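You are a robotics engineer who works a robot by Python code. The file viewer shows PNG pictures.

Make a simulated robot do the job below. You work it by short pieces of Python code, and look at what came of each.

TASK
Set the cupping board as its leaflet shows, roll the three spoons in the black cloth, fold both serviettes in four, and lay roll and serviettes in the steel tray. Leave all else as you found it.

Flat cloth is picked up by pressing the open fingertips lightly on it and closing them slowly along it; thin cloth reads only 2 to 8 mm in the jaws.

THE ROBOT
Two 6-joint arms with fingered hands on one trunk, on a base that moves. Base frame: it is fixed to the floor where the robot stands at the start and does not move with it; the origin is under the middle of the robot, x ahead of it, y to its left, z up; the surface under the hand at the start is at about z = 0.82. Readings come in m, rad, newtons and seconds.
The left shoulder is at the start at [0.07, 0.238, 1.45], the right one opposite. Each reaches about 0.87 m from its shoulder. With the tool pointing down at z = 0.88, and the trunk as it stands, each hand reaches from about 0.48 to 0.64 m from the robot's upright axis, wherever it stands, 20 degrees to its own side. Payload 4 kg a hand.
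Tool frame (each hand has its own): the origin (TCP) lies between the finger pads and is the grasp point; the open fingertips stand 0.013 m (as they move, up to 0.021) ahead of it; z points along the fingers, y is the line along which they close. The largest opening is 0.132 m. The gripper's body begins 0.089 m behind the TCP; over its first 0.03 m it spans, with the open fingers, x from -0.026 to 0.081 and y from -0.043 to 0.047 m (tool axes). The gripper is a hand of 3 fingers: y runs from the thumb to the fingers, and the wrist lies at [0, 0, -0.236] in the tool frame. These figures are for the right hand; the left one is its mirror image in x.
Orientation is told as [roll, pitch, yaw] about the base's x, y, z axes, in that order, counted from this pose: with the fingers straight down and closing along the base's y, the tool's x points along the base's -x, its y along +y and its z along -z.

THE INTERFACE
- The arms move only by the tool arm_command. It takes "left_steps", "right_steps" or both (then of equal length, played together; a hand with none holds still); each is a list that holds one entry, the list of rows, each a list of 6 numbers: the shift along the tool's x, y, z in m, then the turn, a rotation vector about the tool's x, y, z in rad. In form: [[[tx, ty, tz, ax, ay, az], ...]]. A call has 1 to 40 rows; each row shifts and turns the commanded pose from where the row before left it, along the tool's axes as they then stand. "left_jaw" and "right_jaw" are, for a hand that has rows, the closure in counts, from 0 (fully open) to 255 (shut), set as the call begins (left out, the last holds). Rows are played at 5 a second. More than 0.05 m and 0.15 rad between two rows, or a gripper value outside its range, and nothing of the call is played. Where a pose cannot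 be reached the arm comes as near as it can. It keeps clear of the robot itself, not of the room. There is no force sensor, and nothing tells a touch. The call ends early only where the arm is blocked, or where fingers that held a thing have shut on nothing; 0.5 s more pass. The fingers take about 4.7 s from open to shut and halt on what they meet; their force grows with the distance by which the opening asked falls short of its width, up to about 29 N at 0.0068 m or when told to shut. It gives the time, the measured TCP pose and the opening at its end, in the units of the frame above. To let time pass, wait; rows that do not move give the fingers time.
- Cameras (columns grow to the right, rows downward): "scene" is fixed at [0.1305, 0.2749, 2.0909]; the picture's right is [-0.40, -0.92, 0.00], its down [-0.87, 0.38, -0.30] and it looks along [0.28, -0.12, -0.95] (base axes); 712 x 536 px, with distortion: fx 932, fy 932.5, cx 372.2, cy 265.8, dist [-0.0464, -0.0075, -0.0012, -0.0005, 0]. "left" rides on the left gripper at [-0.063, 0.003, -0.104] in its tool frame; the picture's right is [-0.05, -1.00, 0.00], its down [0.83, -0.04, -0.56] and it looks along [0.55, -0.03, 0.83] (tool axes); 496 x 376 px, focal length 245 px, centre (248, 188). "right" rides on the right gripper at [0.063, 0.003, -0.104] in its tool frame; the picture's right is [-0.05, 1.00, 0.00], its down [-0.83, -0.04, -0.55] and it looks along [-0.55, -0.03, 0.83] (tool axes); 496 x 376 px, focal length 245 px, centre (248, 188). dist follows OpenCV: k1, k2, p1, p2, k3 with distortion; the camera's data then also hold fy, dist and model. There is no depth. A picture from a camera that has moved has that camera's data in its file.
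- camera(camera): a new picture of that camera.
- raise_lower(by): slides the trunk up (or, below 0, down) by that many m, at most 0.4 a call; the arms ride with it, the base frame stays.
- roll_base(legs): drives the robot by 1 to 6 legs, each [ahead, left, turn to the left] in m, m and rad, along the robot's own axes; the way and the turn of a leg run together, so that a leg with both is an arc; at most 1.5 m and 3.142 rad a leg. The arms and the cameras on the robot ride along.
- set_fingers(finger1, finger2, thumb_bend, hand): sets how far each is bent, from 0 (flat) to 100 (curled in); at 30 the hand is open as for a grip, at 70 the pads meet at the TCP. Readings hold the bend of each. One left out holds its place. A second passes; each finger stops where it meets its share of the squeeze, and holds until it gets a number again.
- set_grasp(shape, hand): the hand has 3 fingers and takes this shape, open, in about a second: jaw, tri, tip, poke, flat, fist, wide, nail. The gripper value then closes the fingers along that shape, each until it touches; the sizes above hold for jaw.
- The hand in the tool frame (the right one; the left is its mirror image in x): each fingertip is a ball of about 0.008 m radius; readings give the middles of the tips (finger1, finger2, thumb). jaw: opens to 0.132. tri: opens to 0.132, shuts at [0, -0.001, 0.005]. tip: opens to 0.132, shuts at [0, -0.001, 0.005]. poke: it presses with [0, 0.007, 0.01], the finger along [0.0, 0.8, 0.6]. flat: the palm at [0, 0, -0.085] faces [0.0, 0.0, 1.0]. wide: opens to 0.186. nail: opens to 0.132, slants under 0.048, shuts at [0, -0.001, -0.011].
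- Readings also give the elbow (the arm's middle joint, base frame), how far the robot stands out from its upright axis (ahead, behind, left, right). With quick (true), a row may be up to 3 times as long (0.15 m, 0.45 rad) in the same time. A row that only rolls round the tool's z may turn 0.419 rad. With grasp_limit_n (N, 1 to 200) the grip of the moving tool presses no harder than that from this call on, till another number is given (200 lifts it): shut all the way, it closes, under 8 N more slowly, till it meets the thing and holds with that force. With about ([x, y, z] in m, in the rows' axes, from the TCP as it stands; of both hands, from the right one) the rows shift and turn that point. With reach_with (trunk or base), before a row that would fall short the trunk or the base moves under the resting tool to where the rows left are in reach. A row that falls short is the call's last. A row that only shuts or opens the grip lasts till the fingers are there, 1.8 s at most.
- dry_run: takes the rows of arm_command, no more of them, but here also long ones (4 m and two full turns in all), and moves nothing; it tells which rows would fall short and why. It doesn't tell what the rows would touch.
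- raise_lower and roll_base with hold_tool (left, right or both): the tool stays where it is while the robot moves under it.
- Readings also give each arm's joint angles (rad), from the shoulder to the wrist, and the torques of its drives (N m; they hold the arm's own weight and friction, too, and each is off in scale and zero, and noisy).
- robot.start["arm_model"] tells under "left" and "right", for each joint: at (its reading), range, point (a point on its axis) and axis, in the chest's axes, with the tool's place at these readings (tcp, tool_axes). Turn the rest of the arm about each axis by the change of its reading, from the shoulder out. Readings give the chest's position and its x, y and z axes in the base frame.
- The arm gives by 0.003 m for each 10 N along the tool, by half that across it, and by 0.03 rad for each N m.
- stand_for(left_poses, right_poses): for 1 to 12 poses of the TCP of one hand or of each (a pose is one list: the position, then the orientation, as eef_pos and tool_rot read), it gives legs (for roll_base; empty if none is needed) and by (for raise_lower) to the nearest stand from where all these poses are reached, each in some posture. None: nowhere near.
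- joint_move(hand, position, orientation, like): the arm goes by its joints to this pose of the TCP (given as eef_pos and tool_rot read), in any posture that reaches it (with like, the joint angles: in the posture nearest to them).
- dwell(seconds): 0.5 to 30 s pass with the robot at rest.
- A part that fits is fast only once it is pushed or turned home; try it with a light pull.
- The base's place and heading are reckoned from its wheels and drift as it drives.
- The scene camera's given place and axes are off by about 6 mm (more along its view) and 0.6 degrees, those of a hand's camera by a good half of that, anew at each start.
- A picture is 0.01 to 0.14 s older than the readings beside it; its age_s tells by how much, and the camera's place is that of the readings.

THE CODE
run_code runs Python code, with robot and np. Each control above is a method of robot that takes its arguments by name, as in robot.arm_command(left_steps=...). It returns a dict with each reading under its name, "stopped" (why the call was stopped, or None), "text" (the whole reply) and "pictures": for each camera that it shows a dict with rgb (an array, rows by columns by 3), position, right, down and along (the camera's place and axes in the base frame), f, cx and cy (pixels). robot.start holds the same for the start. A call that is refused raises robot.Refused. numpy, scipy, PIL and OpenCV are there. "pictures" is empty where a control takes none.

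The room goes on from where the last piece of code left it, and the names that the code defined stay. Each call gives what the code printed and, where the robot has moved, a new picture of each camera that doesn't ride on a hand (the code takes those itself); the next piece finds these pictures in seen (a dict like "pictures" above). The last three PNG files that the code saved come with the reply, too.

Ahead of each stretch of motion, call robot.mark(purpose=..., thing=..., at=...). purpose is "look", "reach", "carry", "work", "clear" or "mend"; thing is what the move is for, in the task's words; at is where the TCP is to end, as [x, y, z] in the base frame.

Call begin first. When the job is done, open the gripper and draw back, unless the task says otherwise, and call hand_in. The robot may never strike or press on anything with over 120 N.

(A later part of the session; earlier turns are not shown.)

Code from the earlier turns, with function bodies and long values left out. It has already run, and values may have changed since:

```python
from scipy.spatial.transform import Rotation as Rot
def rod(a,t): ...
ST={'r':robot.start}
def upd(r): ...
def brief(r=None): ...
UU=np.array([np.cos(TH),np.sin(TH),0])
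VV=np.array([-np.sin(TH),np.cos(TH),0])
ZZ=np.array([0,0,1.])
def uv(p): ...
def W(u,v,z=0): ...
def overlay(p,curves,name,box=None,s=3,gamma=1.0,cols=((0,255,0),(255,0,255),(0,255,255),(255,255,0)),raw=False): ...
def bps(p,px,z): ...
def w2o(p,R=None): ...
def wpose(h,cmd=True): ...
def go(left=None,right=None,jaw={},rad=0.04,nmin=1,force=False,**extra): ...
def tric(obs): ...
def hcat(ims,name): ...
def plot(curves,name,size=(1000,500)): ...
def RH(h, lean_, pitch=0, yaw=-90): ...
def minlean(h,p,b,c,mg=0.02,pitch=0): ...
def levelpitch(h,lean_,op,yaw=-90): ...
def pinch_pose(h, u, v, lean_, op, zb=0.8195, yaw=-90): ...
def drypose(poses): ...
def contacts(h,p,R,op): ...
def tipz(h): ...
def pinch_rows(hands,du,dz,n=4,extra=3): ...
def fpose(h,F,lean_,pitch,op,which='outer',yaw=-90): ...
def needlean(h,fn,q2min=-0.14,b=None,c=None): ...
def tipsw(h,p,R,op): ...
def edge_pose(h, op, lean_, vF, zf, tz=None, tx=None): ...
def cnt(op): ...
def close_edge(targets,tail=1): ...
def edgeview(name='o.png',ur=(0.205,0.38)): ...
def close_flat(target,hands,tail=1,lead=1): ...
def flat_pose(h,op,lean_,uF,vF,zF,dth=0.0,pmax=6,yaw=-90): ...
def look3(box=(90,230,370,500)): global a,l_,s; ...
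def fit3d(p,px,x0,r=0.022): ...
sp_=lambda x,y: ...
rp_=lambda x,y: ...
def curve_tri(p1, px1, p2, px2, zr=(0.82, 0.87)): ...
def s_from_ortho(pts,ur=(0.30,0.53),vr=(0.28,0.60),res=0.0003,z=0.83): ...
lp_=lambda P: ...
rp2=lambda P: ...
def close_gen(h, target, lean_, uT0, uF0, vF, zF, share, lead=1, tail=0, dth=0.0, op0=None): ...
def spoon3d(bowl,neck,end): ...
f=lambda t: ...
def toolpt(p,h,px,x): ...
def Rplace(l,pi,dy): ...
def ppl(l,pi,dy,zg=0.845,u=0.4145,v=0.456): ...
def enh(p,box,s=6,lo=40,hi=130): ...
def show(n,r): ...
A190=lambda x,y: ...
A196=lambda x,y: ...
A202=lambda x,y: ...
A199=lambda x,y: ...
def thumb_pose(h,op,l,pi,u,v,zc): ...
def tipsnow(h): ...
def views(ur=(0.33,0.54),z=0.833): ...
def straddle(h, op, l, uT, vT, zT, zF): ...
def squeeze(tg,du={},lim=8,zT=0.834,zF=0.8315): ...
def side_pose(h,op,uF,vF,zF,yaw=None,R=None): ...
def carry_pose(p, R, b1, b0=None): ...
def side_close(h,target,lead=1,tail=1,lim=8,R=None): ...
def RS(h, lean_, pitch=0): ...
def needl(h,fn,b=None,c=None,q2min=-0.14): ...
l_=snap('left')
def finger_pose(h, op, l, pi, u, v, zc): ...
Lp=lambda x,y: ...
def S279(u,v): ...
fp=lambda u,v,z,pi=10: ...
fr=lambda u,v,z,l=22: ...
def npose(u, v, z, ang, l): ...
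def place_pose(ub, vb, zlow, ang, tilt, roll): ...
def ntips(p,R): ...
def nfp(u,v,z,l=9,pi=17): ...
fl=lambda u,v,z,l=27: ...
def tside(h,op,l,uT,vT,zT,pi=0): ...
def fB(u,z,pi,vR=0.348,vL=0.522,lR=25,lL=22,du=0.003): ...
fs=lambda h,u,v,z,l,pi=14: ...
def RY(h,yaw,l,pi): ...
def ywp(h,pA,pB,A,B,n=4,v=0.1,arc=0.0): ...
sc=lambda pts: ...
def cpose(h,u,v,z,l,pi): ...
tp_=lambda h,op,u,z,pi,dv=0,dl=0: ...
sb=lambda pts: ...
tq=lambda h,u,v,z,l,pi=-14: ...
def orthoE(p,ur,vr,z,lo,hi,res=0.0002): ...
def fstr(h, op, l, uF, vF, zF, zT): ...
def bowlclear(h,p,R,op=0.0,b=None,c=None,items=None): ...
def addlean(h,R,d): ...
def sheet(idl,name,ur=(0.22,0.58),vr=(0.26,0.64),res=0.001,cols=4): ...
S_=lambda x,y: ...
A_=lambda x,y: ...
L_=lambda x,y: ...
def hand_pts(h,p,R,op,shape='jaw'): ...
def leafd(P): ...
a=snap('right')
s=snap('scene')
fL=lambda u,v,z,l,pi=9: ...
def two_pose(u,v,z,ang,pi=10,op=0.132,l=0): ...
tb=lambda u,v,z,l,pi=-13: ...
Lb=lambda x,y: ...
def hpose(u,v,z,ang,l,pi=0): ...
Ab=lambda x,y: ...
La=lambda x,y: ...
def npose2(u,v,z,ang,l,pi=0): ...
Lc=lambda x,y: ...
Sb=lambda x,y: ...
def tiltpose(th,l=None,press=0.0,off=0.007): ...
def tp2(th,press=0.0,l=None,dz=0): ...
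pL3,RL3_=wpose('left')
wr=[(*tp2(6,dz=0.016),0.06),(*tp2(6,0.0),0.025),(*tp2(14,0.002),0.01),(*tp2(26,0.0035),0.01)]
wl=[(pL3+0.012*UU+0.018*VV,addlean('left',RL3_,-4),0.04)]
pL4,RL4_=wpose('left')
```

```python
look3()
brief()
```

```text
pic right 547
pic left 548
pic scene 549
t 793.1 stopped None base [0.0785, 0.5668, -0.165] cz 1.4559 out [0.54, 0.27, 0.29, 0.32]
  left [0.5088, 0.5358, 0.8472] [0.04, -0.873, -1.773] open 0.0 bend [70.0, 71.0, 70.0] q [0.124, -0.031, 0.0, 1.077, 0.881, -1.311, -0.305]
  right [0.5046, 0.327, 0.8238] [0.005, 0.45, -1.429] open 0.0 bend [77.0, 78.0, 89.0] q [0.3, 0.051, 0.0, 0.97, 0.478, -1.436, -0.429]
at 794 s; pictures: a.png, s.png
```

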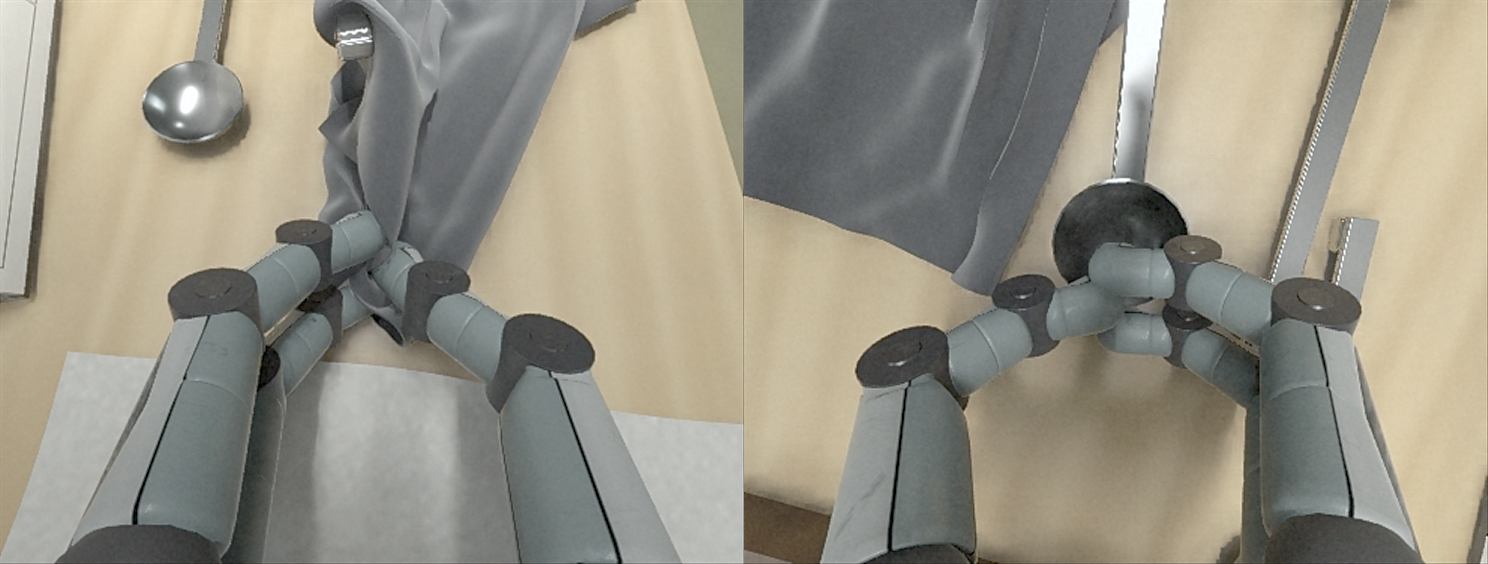

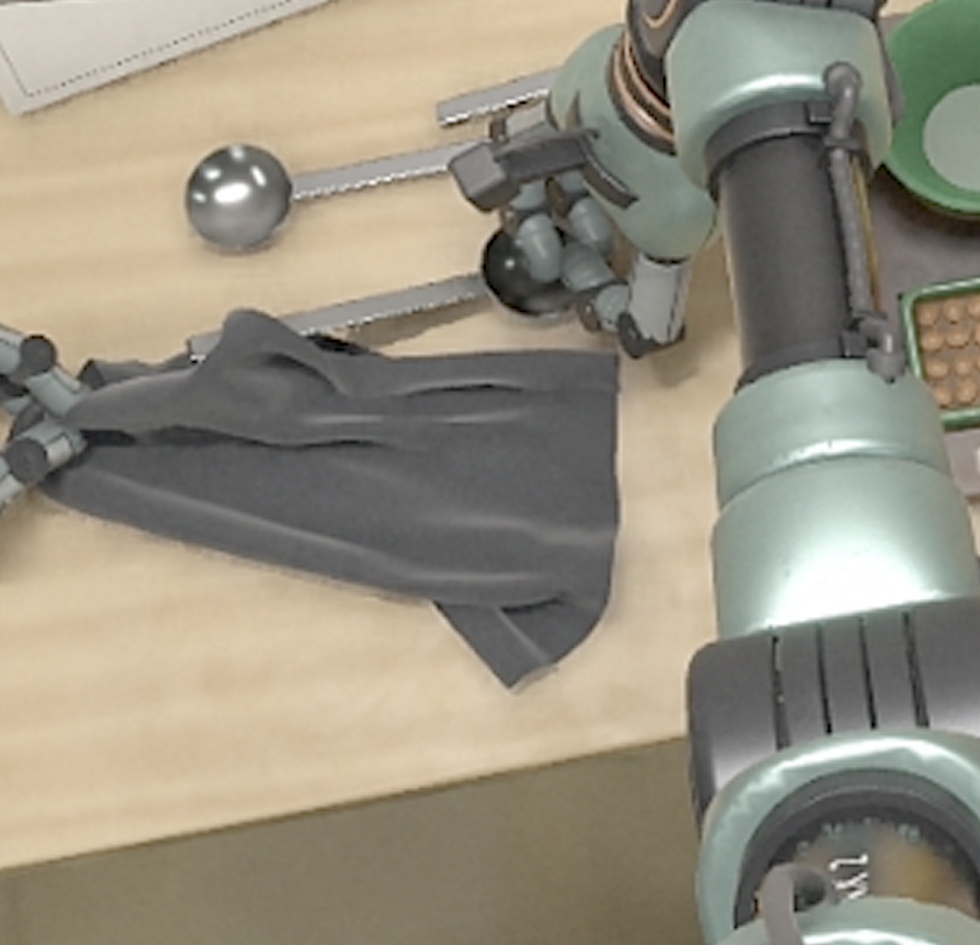

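```python
overlay(l_,[],'b.png',box=(190,0,330,130),s=7,gamma=0.55)
overlay(s,[],'c.png',box=(100,300,220,380),s=8,gamma=0.55)
overlay(a,[],'d.png',box=(150,0,350,200),s=4.5,gamma=0.55)
import linecache
codes={}
for k,v in linecache.cache.items():
    if k.startswith('<') and len(v)>=3:
        codes[k]=''.join(v[2])
print(list(codes.keys())[-8:])
for k in list(codes.keys())[-8:-2]: print('#####',k); print(codes[k])
```

```text
[]
at 794 s; pictures: b.png, c.png, d.png
```

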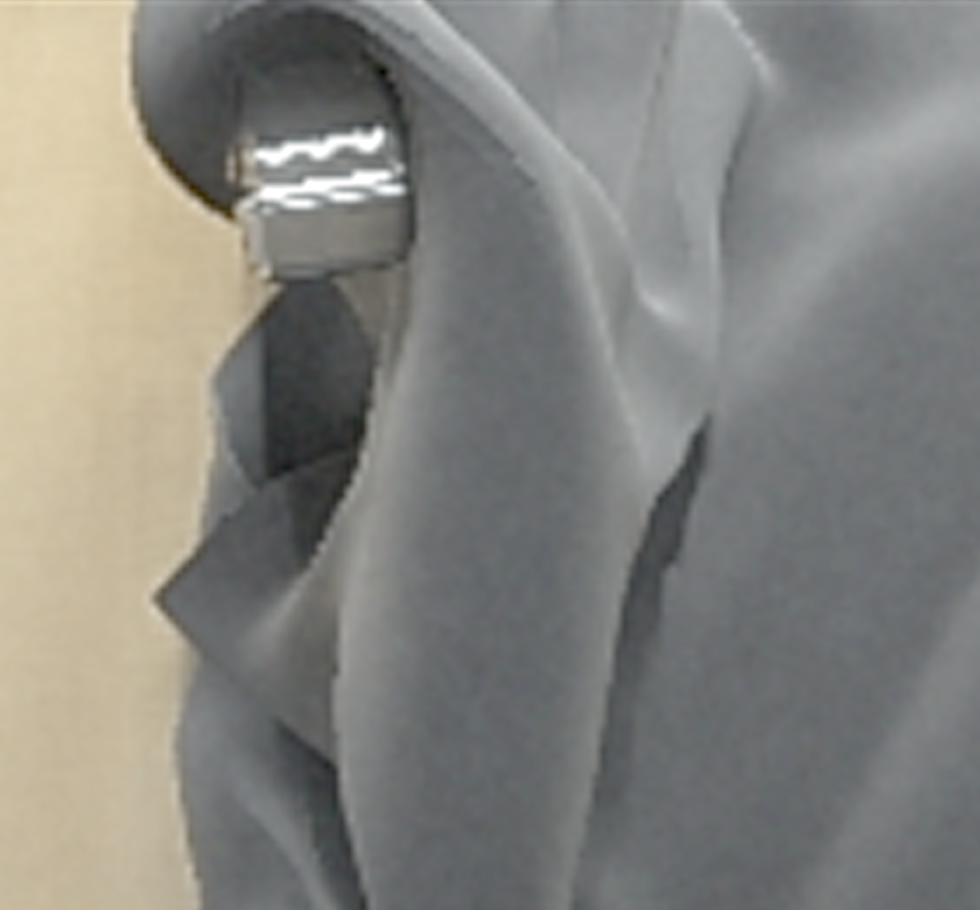

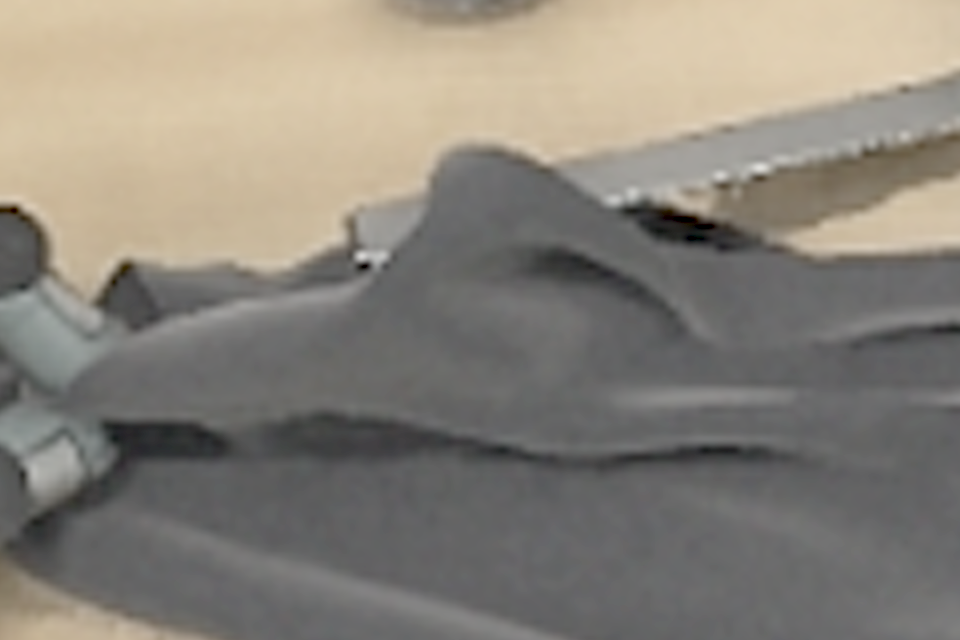

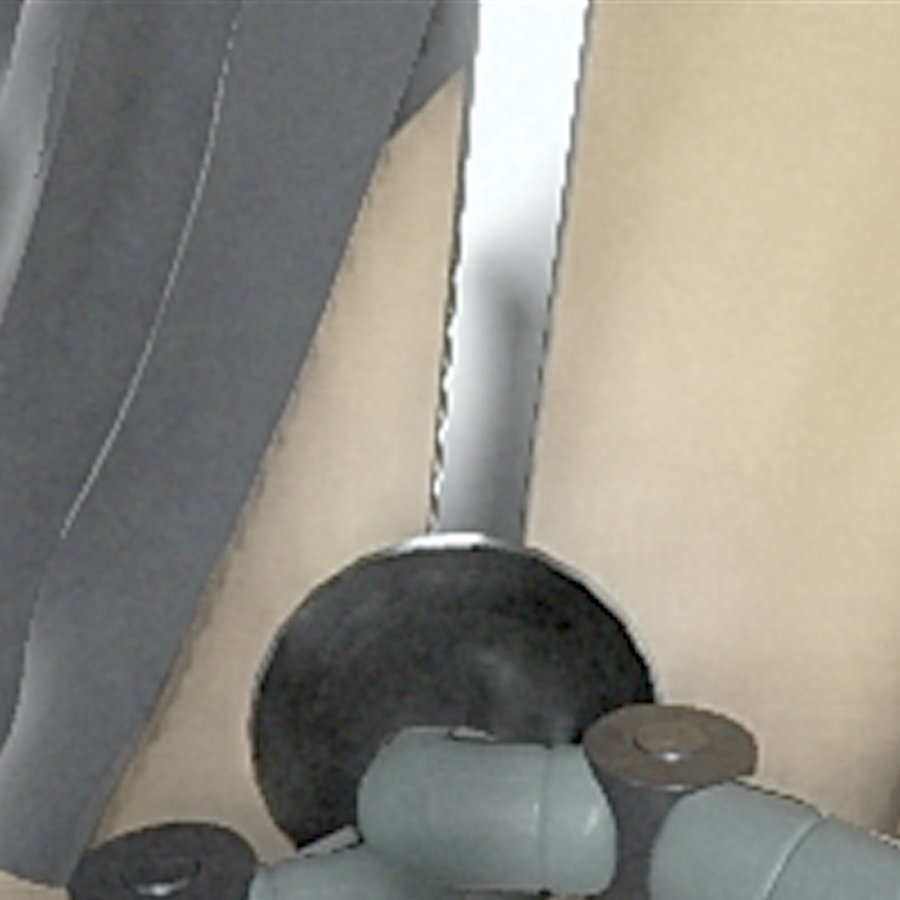

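```python
ks=list(linecache.cache.keys()); print(len(ks), ks[-5:], ks[:5])
import re
def rebuild():
    global codes
    codes={}
    for k,v in linecache.cache.items():
        m=re.search(r'(\d+)',k)
        if m and len(v)>=3 and not k.startswith('/'):
            codes[int(m.group(1))]=''.join(v[2])
rebuild(); print(sorted(codes)[-5:])
```

```text
400 ['code395', 'code396', 'code397', 'code398', 'code399'] ['code0', 'code1', 'code2', 'code3', 'code4']
[395, 396, 397, 398, 399]
at 794 s; pictures: none, as the robot has not moved
```

```python
print(ST['r'].keys())
print(tipsnow('left'),tipsnow('right'))
print(ST['r']['right_torques'] if 'right_torques' in ST['r'] else None)
```

```text
dict_keys(['stopped', 'text', 'clock', 'left_eef_pos', 'left_tool_rot', 'left_opening', 'left_shape', 'left_bend', 'left_fingertips', 'left_joint angles', 'left_joint torques', 'left_elbow', 'right_eef_pos', 'right_tool_rot', 'right_opening', 'right_shape', 'right_bend', 'right_fingertips', 'right_joint angles', 'right_joint torques', 'right_elbow', "left joints allow a turn about the tool's z of", 'trunk travel left (down, up)', 'robot x, y, heading', 'stands out', 'chest position', 'chest axes', 'pictures'])
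[(np.float64(0.4142), np.float64(0.5888), np.float64(0.8527)), (np.float64(0.4114), np.float64(0.6033), np.float64(0.8331)), (np.float64(0.4014), np.float64(0.597), np.float64(0.8433))] [(np.float64(0.4374), np.float64(0.4012), np.float64(0.8392)), (np.float64(0.4429), np.float64(0.3795), np.float64(0.8287)), (np.float64(0.4346), np.float64(0.3883), np.float64(0.8343))]
None
at 794 s; pictures: none, as the robot has not moved
```

```python
pL,RL=wpose('left')
for v in (0.47,0.48,0.49,0.50):
    print(v,needl('right',lambda l:finger_pose('right',0.03,l,5,0.415,v,0.837)))
pL5=W(0.352,0.568,0.858); print(needl('left',lambda l:(pL5,RH('left',l,0))), uv(pL),pL[2], np.degrees(np.arcsin(RL[:,2]@-VV)), np.degrees(np.arcsin(RL[:,2]@UU)))
print(np.degrees((Rot.from_matrix(RL@RH('left',50,0).T)).as_rotvec()))
print(ST['r']['right_joint torques'],ST['r']['left_joint torques'])
```

```text
0.47 24.0
0.48 26.5
0.49 29.0
0.5 31.5
47.0 [0.4074 0.6011] 0.8465999999999992 49.94590704948158 0.7662976251877917
[-0.2651 -1.4488 -0.2354]
[9.59, -0.33, 0.09, 4.5, 0.14, -0.06, 0.0] [11.84, -1.1, -0.07, 5.25, 0.58, 0.05, 0.08]
at 794 s; pictures: none, as the robot has not moved
```

```python
robot.mark(purpose='mend',thing='spoon 2 (free its tip from the cloth)',at=[float(x) for x in w2o(W(0.42,0.47,0.875))])
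go(left=[(W(0.385,0.592,0.852),RH('left',50,0),0.035),(pL5,RH('left',49,0),0.035)],rad=0.015)
pH=finger_pose('right',0.03,27,5,0.425,0.455,0.875)
go(right=[(*tp2(14,0.0),0.012),(*tp2(6,-0.002,l=16),0.015),(*tp2(6,dz=0.025,l=20),0.05),(*pH,0.08)],rad=0.004)
r=upd(robot.set_fingers(finger1=61,finger2=61,thumb_bend=61,hand='right')); print(r['right_fingertips'],r['right_opening'],r['right_bend'],r['right_shape'])
look3()
```

```text
left at [0.4487 0.512  0.8579] err mm [ 0.4 -0.  -0.1] deg 0.26 open 0.0 bend [70.0, 71.0, 70.0] cz 1.4559
  right at [0.481  0.4008 0.8868] err mm [-0.4  0.3 -0.1] deg 0.31 open 0.0 bend [77.0, 77.0, 88.0] cz 1.4559
[[0.0119, 0.0142, -0.0031], [-0.012, 0.0141, -0.0023], [-0.0004, -0.0157, -0.0028]] 0.0165 [69.0, 70.0, 61.0] fingers
pic right 550
pic left 551
pic scene 552
at 801 s; pictures: scene, a.png, s.png
```

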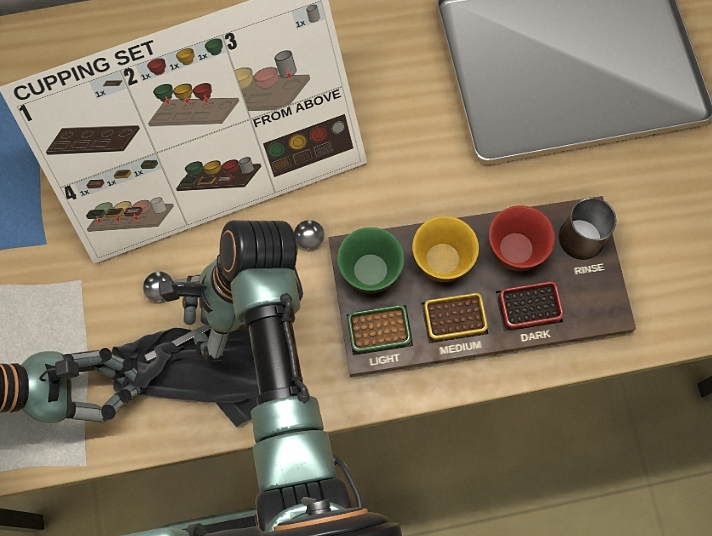

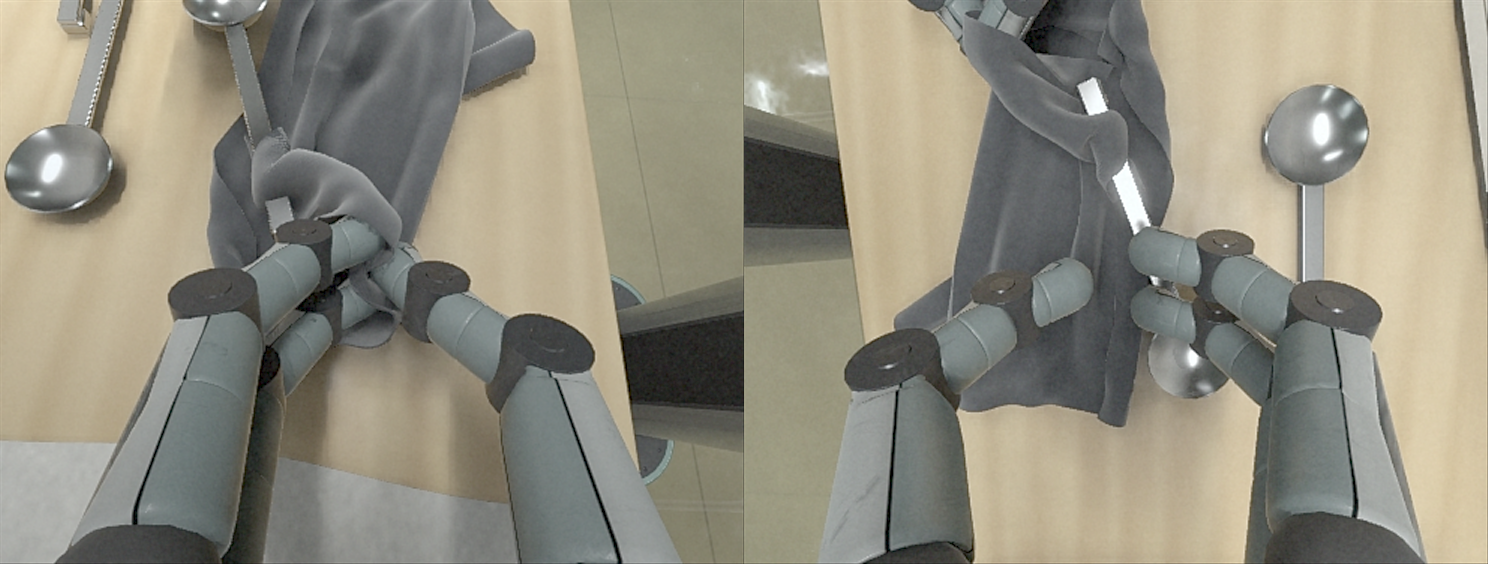

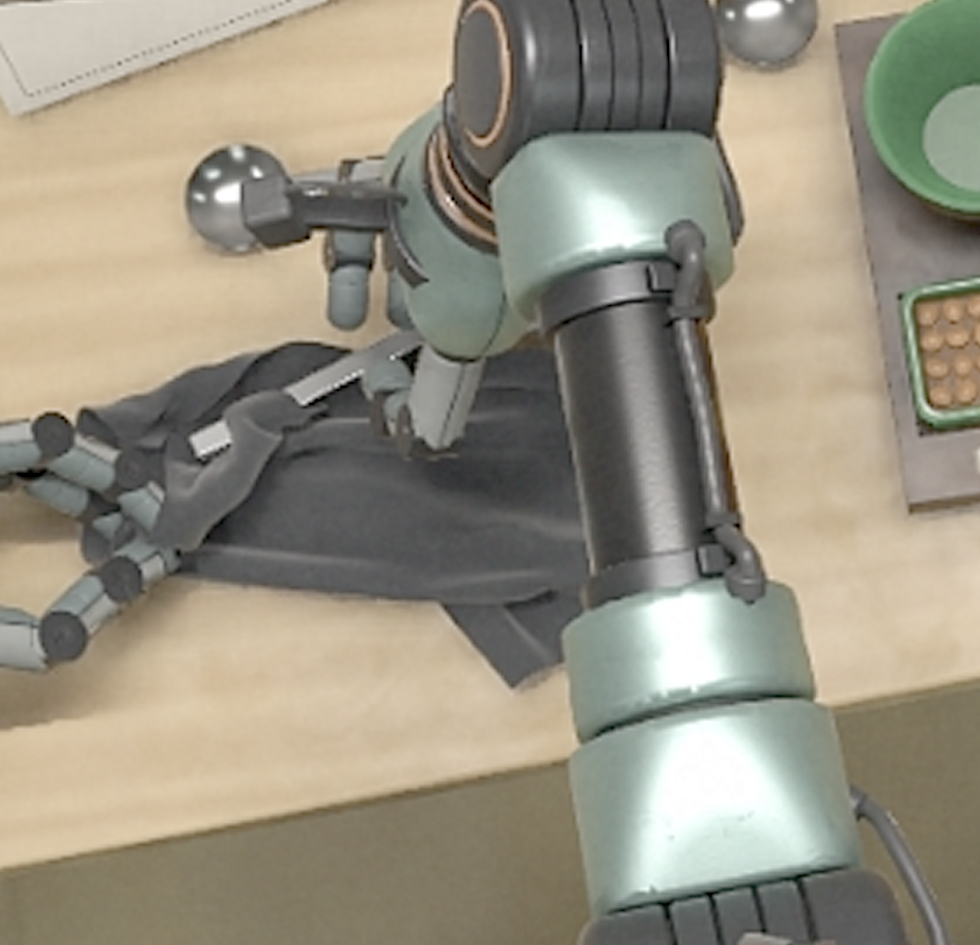

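```python
overlay(l_,[],'b.png',box=(120,50,290,190),s=7,gamma=0.5)
overlay(a,[],'c.png',box=(130,0,310,170),s=6,gamma=0.5)
overlay(s,[],'d.png',box=(105,320,215,400),s=10,gamma=0.5)
La=lambda x,y:(l_,x/1.5,y/1.5); Ra=lambda x,y:(a,(x-744)/1.5,y/1.5); Sb=lambda x,y:(s,*sc([(x,y)])[0])
rt=tric([Ra(1085,81),Sb(193,448)]); show('tip',rt)
rp=tric([Ra(1122,172),La(263,141),Sb(296,394)]); show('pierce',rp)
```

```text
tip [0.3891 0.5463] 0.8403 [0.0005 0.0005]
pierce [0.4038 0.5053] 0.8384 [0.0016 0.0002 0.0016]
at 801 s; pictures: b.png, c.png, d.png
```

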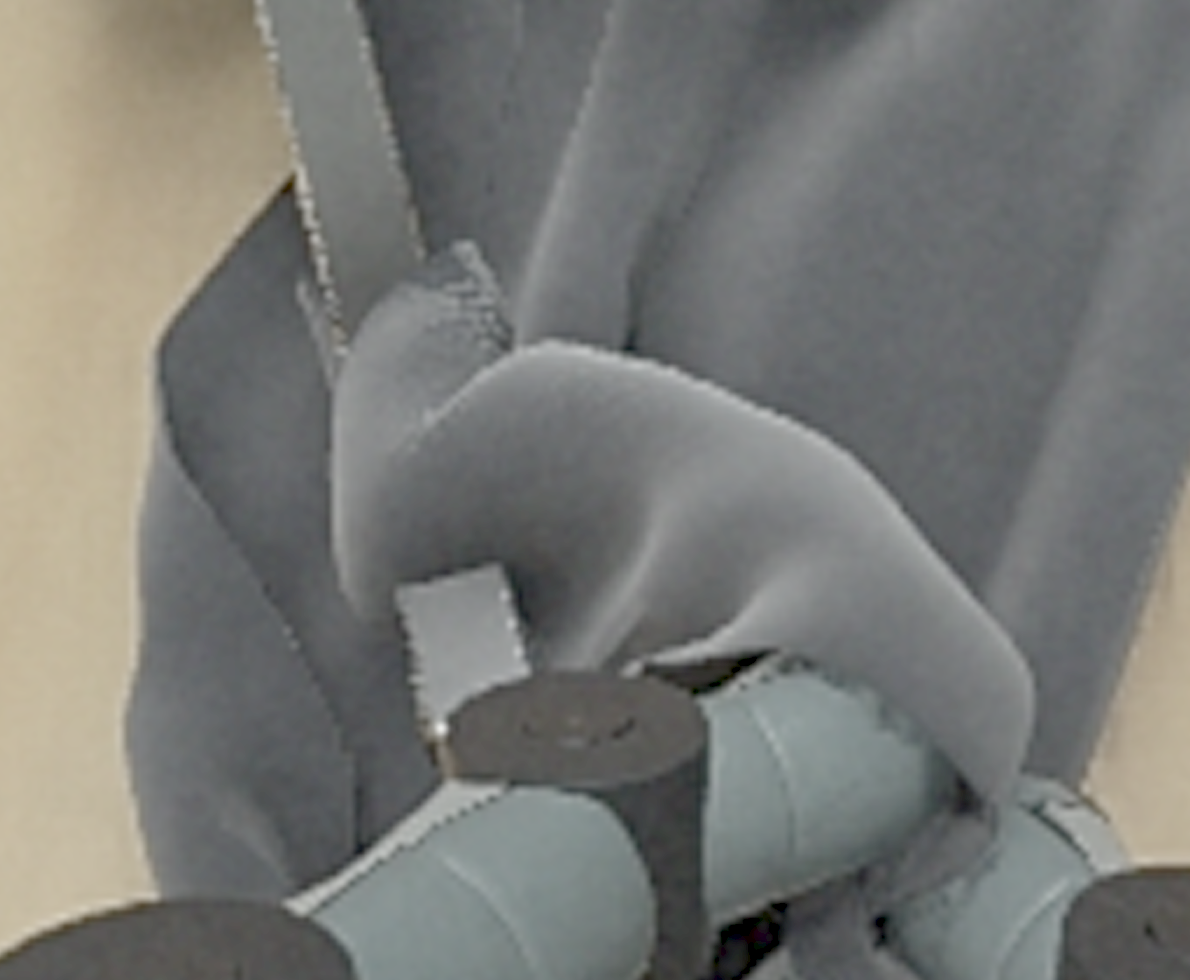

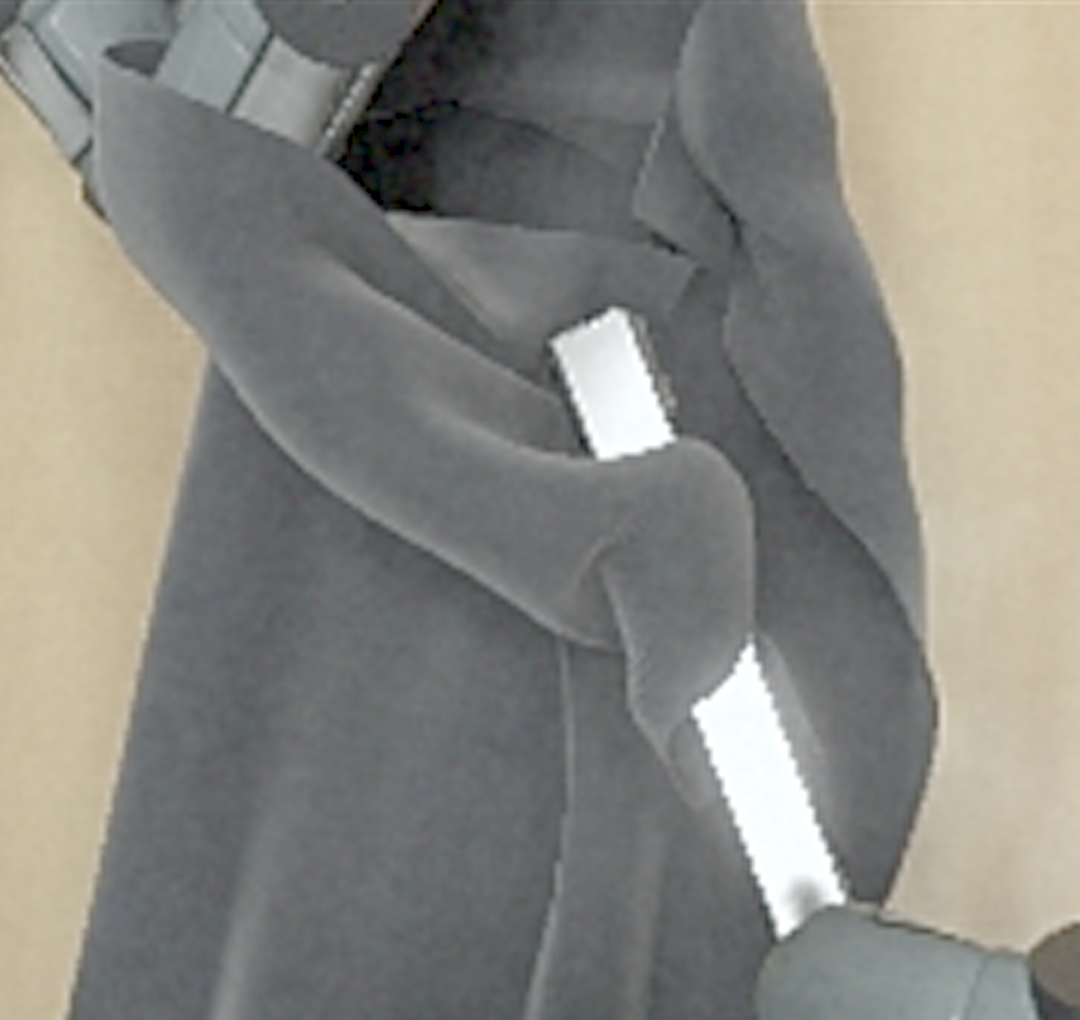

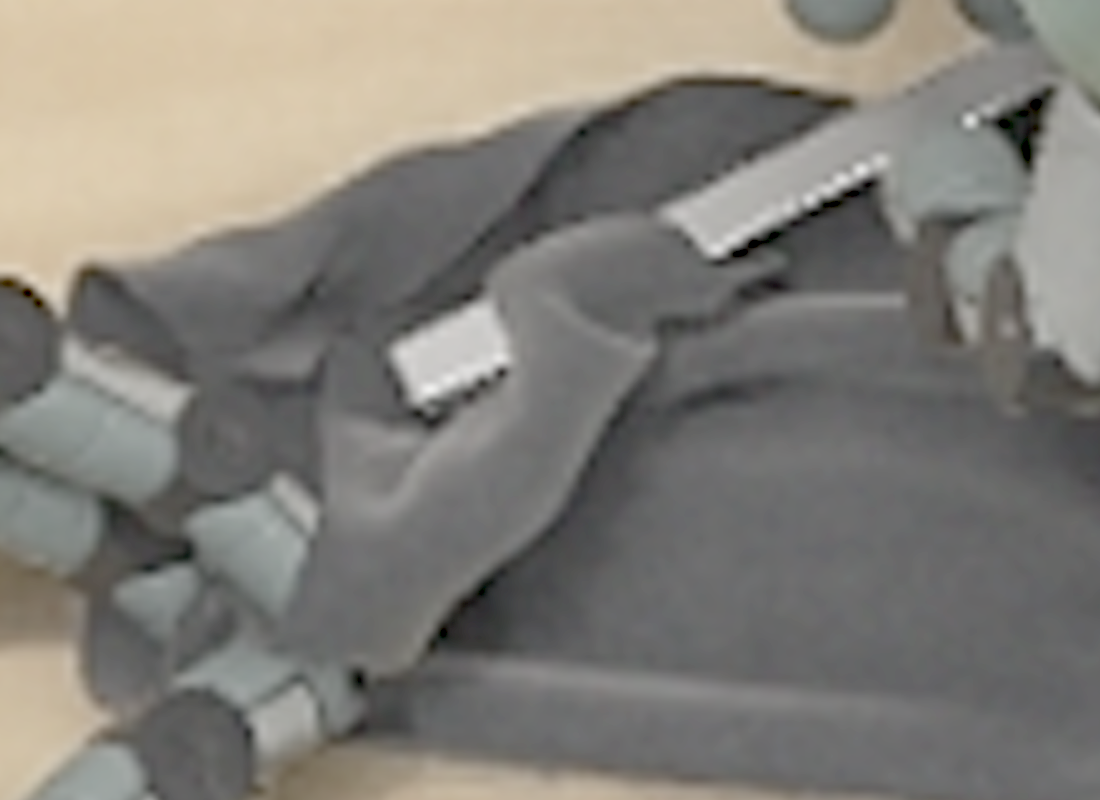

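```python
r=robot.camera(camera='right'); print([ (k,r[k]) for k in r if k.startswith('right_')])
rb=tric([La(236,28),Ra(1163,292)]); show('neck',rb)
T_=rt[0]; d_=(rp[0]-T_)/np.linalg.norm(rp[0]-T_); print(d_@UU,d_@VV,d_[2])
# handle centre line from the pictures
for nm,pp in (('R',[Ra(1085,81),Ra(1098,112),Ra(1122,172),Ra(1143,228)]),('L',[La(236,28),La(250,85),La(261,132),La(279,203)])):
    for z in (0.832,0.836,0.84):
        print(nm,z,[uv(bps(p,np.array([[x,y]]),z)[0]).round(4).tolist() for p,x,y in pp])
hcat([overlay(k,[[T_+t*d_ for t in np.arange(0,0.118,0.004)]],None,s=1.6,gamma=0.55) for k in (l_,a)],'a.png')
```

```text
[]
neck [0.4208 0.4519] 0.8446 [0.0003 0.0003]
0.33653372944819465 -0.9406644578837523 -0.04353649753891033
R 0.832 [[0.3878, 0.5501], [0.3933, 0.5359], [0.4034, 0.508], [0.4125, 0.4814]]
R 0.836 [[0.3885, 0.5484], [0.3938, 0.5346], [0.4038, 0.5074], [0.4126, 0.4813]]
R 0.84 [[0.3892, 0.5468], [0.3944, 0.5333], [0.4041, 0.5067], [0.4128, 0.4812]]
L 0.832 [[0.4265, 0.4372], [0.4155, 0.4707], [0.4075, 0.4959], [0.3958, 0.5306]]
L 0.836 [[0.4246, 0.4419], [0.414, 0.4744], [0.4061, 0.4989], [0.3948, 0.5326]]
L 0.84 [[0.4228, 0.4465], [0.4124, 0.4781], [0.4048, 0.5019], [0.3938, 0.5347]]
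at 801 s; pictures: a.png
```

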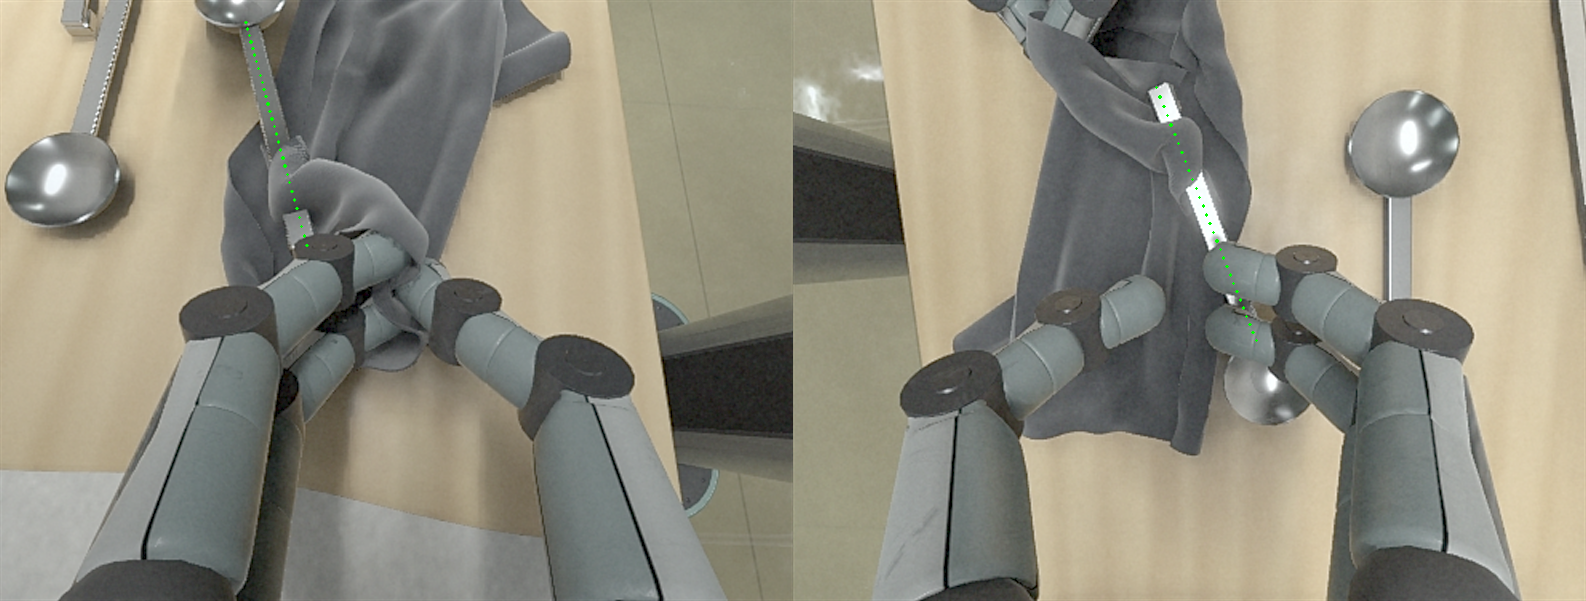

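```python
PN=T_+0.062*d_; pu,pv=uv(PN); print(pu,pv)
def pinpose(u,v,z,l,pi=2,ang=0):
    R=rod(ZZ,np.radians(ang))@RH('right',l,pi); return W(u,v,z)-R@np.array(ST['r']['right_fingertips'][1]),R
robot.mark(purpose='mend',thing='spoon 2 (hold it down while the cloth is drawn off)',at=[float(x) for x in w2o(pinpose(pu,pv,0.837,30)[0])])
go(right=[(*pinpose(pu,pv,0.858,30),0.06)])
print(ST['r']['right_fingertips'],tipsnow('right'),ST['r']['right_joint torques'],ST['r']['right_joint angles'])
look3()
```

```text
0.40998435890190205 0.48793111650113885
  right at [0.48   0.4375 0.8625] err mm [-0.5  0.3  0. ] deg 0.27 open 0.0328 bend [61.0, 62.0, 61.0] cz 1.4559
[[0.0115, 0.0221, 0.0052], [-0.0122, 0.022, 0.0046], [0.0002, -0.0242, 0.0039]] [(np.float64(0.4182), np.float64(0.512), np.float64(0.863)), (np.float64(0.4177), np.float64(0.4912), np.float64(0.8517)), (np.float64(0.3717), np.float64(0.5016), np.float64(0.8601))] [8.53, -3.65, 0.23, 5.52, 0.39, 0.01, -0.02] [0.042, -0.147, 0.0, 1.391, 0.375, -1.471, -0.028]
pic right 553
pic left 554
pic scene 555
at 802 s; pictures: scene, a.png, s.png
```

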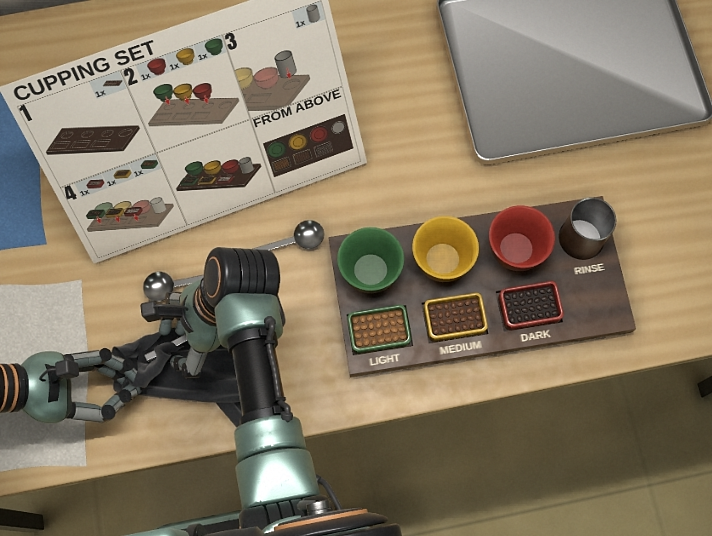

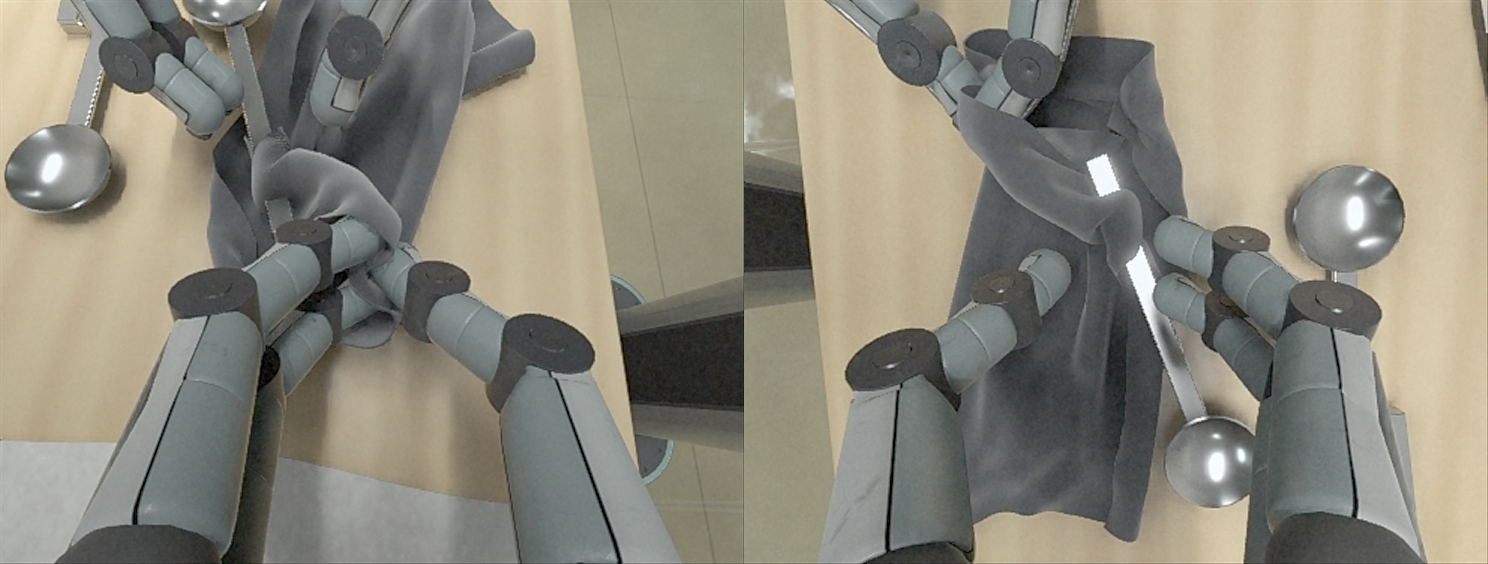

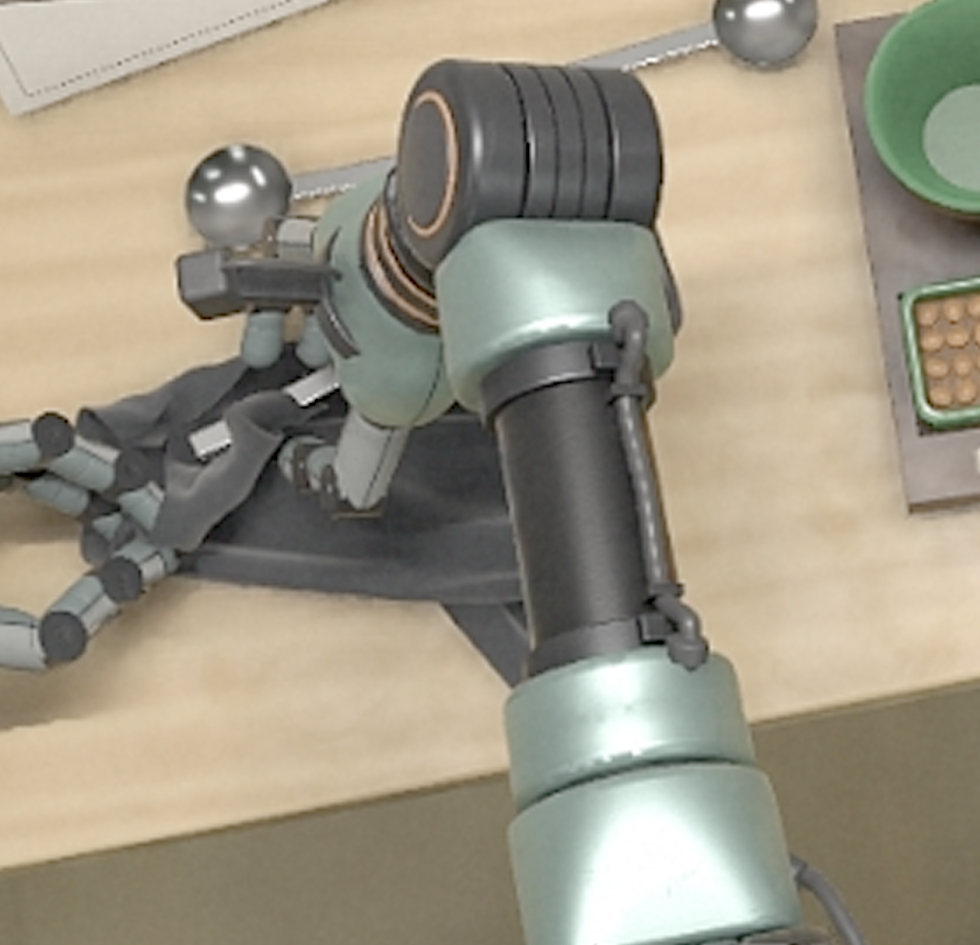

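```python
FT=np.array(ST['r']['right_fingertips'][1])
def pinpose(u,v,z,l,pi=2,ang=0):
    R=rod(ZZ,np.radians(ang))@RH('right',l,pi); return W(u,v,z)-R@FT,R
go(right=[(*pinpose(pu+0.0005,pv,0.848,30),0.04),(*pinpose(pu+0.0005,pv,0.838,30),0.02),(*pinpose(pu+0.0005,pv,0.8335,30),0.01)],rad=0.002)
print(ST['r']['right_fingertips'],ST['r']['right_joint torques'])
def tipsm(h):
    pw,Rw=wpose(h,False); return [(float(round(uv(pw+Rw@np.array(t))[0],4)),float(round(uv(pw+Rw@np.array(t))[1],4)),float(round((pw+Rw@np.array(t))[2],4))) for t in ST['r'][h+'_fingertips']]
print(tipsm('right'))
look3()
```

```text
right at [0.4738 0.4352 0.8487] err mm [0.9 0.1 4.4] deg 0.52 open 0.033 bend [61.0, 62.0, 61.0] cz 1.456
[[0.0116, 0.0229, 0.0049], [-0.0121, 0.0206, 0.0044], [0.0002, -0.0242, 0.0039]] [5.03, -1.38, 0.12, 2.93, -0.68, 0.08, 0.05]
[(0.4127, 0.5089, 0.8496), (0.4101, 0.4881, 0.8383), (0.3655, 0.4985, 0.846)]
pic right 556
pic left 557
pic scene 558
at 805 s; pictures: scene, a.png, s.png
```

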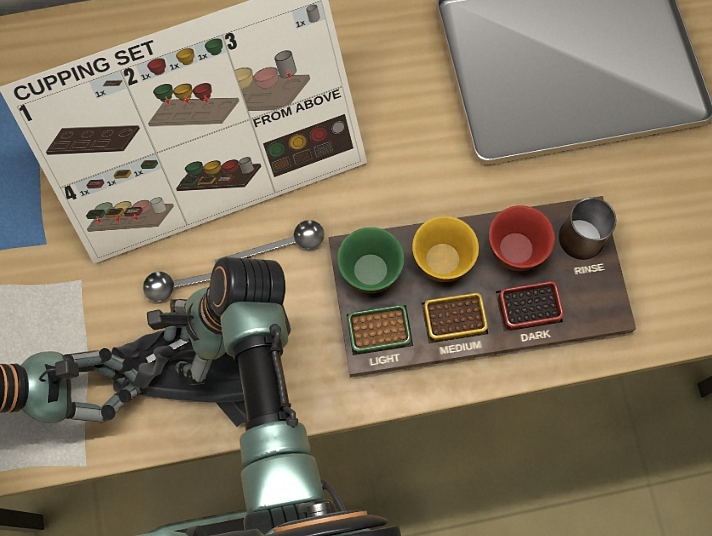

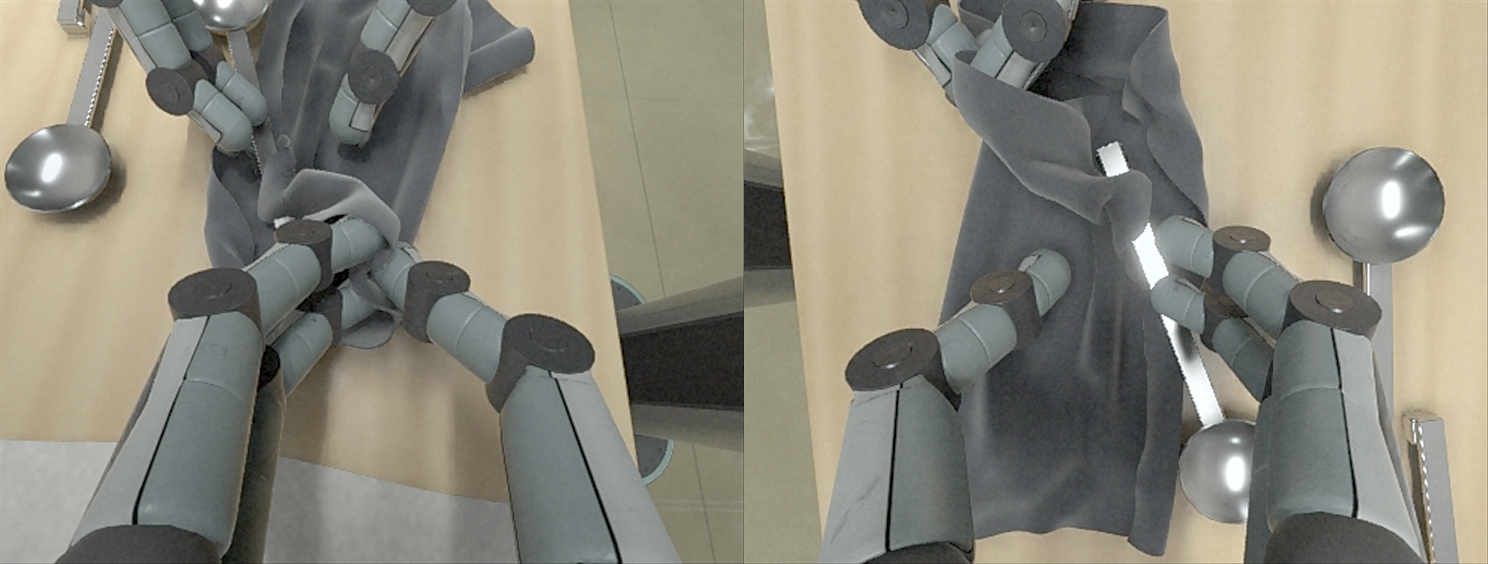

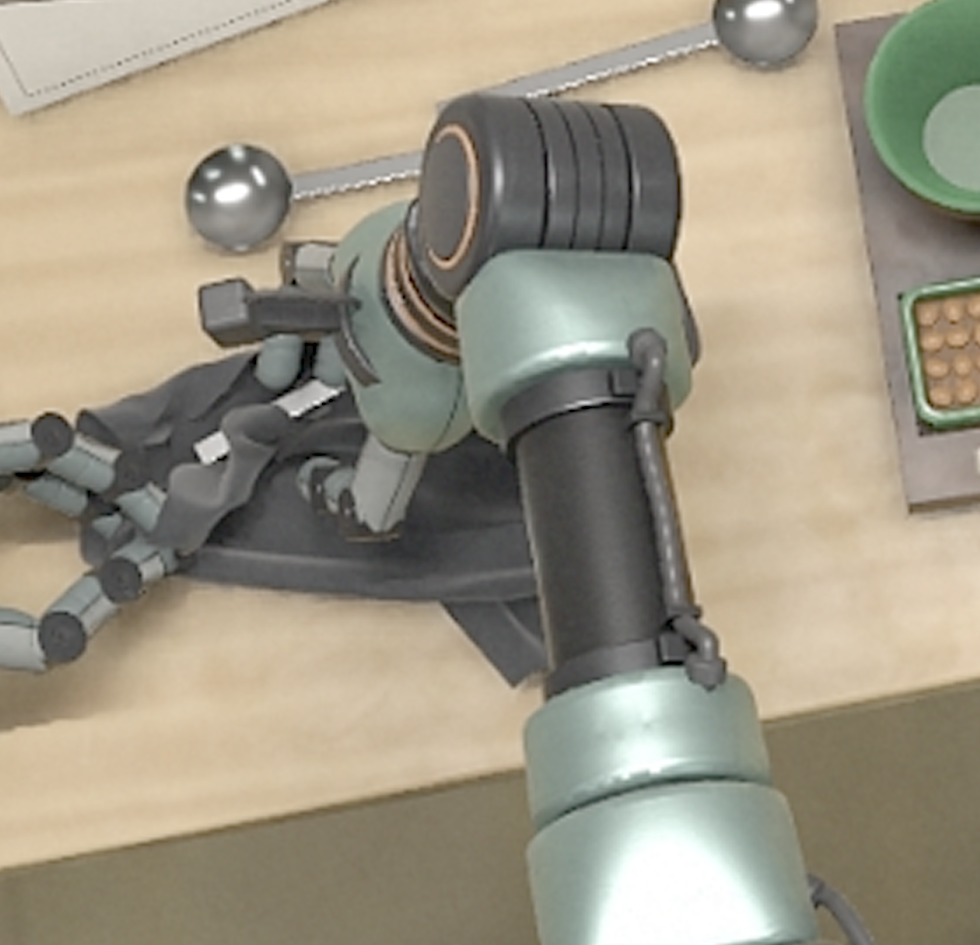

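```python
print(ST['r']['left_joint torques'])
pT=W(0.335,0.562,0.876); print(needl('left',lambda l:(pT,RH('left',l,0))))
robot.mark(purpose='mend',thing='black cloth (draw it off spoon 2)',at=[float(x) for x in w2o(pT)])
go(left=[(pT,RH('left',51,0),0.02)],jaw={'left':255},grasp_limit_n=16)
print(ST['r']['left_joint torques'],ST['r']['right_joint torques'],tipsm('right'))
look3(); overlay(a,[],'c.png',box=(80,0,330,220),s=4.5,gamma=0.5)
```

```text
[8.4, -3.17, -0.39, 5.51, 0.63, 0.05, 0.11]
50.5
  left at [0.4313 0.5091 0.8764] err mm [0.8 0.2 0.4] deg 0.24 open 0.0 bend [70.0, 71.0, 70.0] cz 1.4559
[6.83, -3.48, -0.25, 5.52, 1.07, -0.34, 0.06] [5.32, -1.21, 0.05, 3.37, -0.59, 0.14, 0.08] [(0.4126, 0.509, 0.8493), (0.41, 0.4882, 0.838), (0.3654, 0.4986, 0.8458)]
pic right 559
pic left 560
pic scene 561
at 809 s; pictures: scene, a.png, s.png, c.png
```

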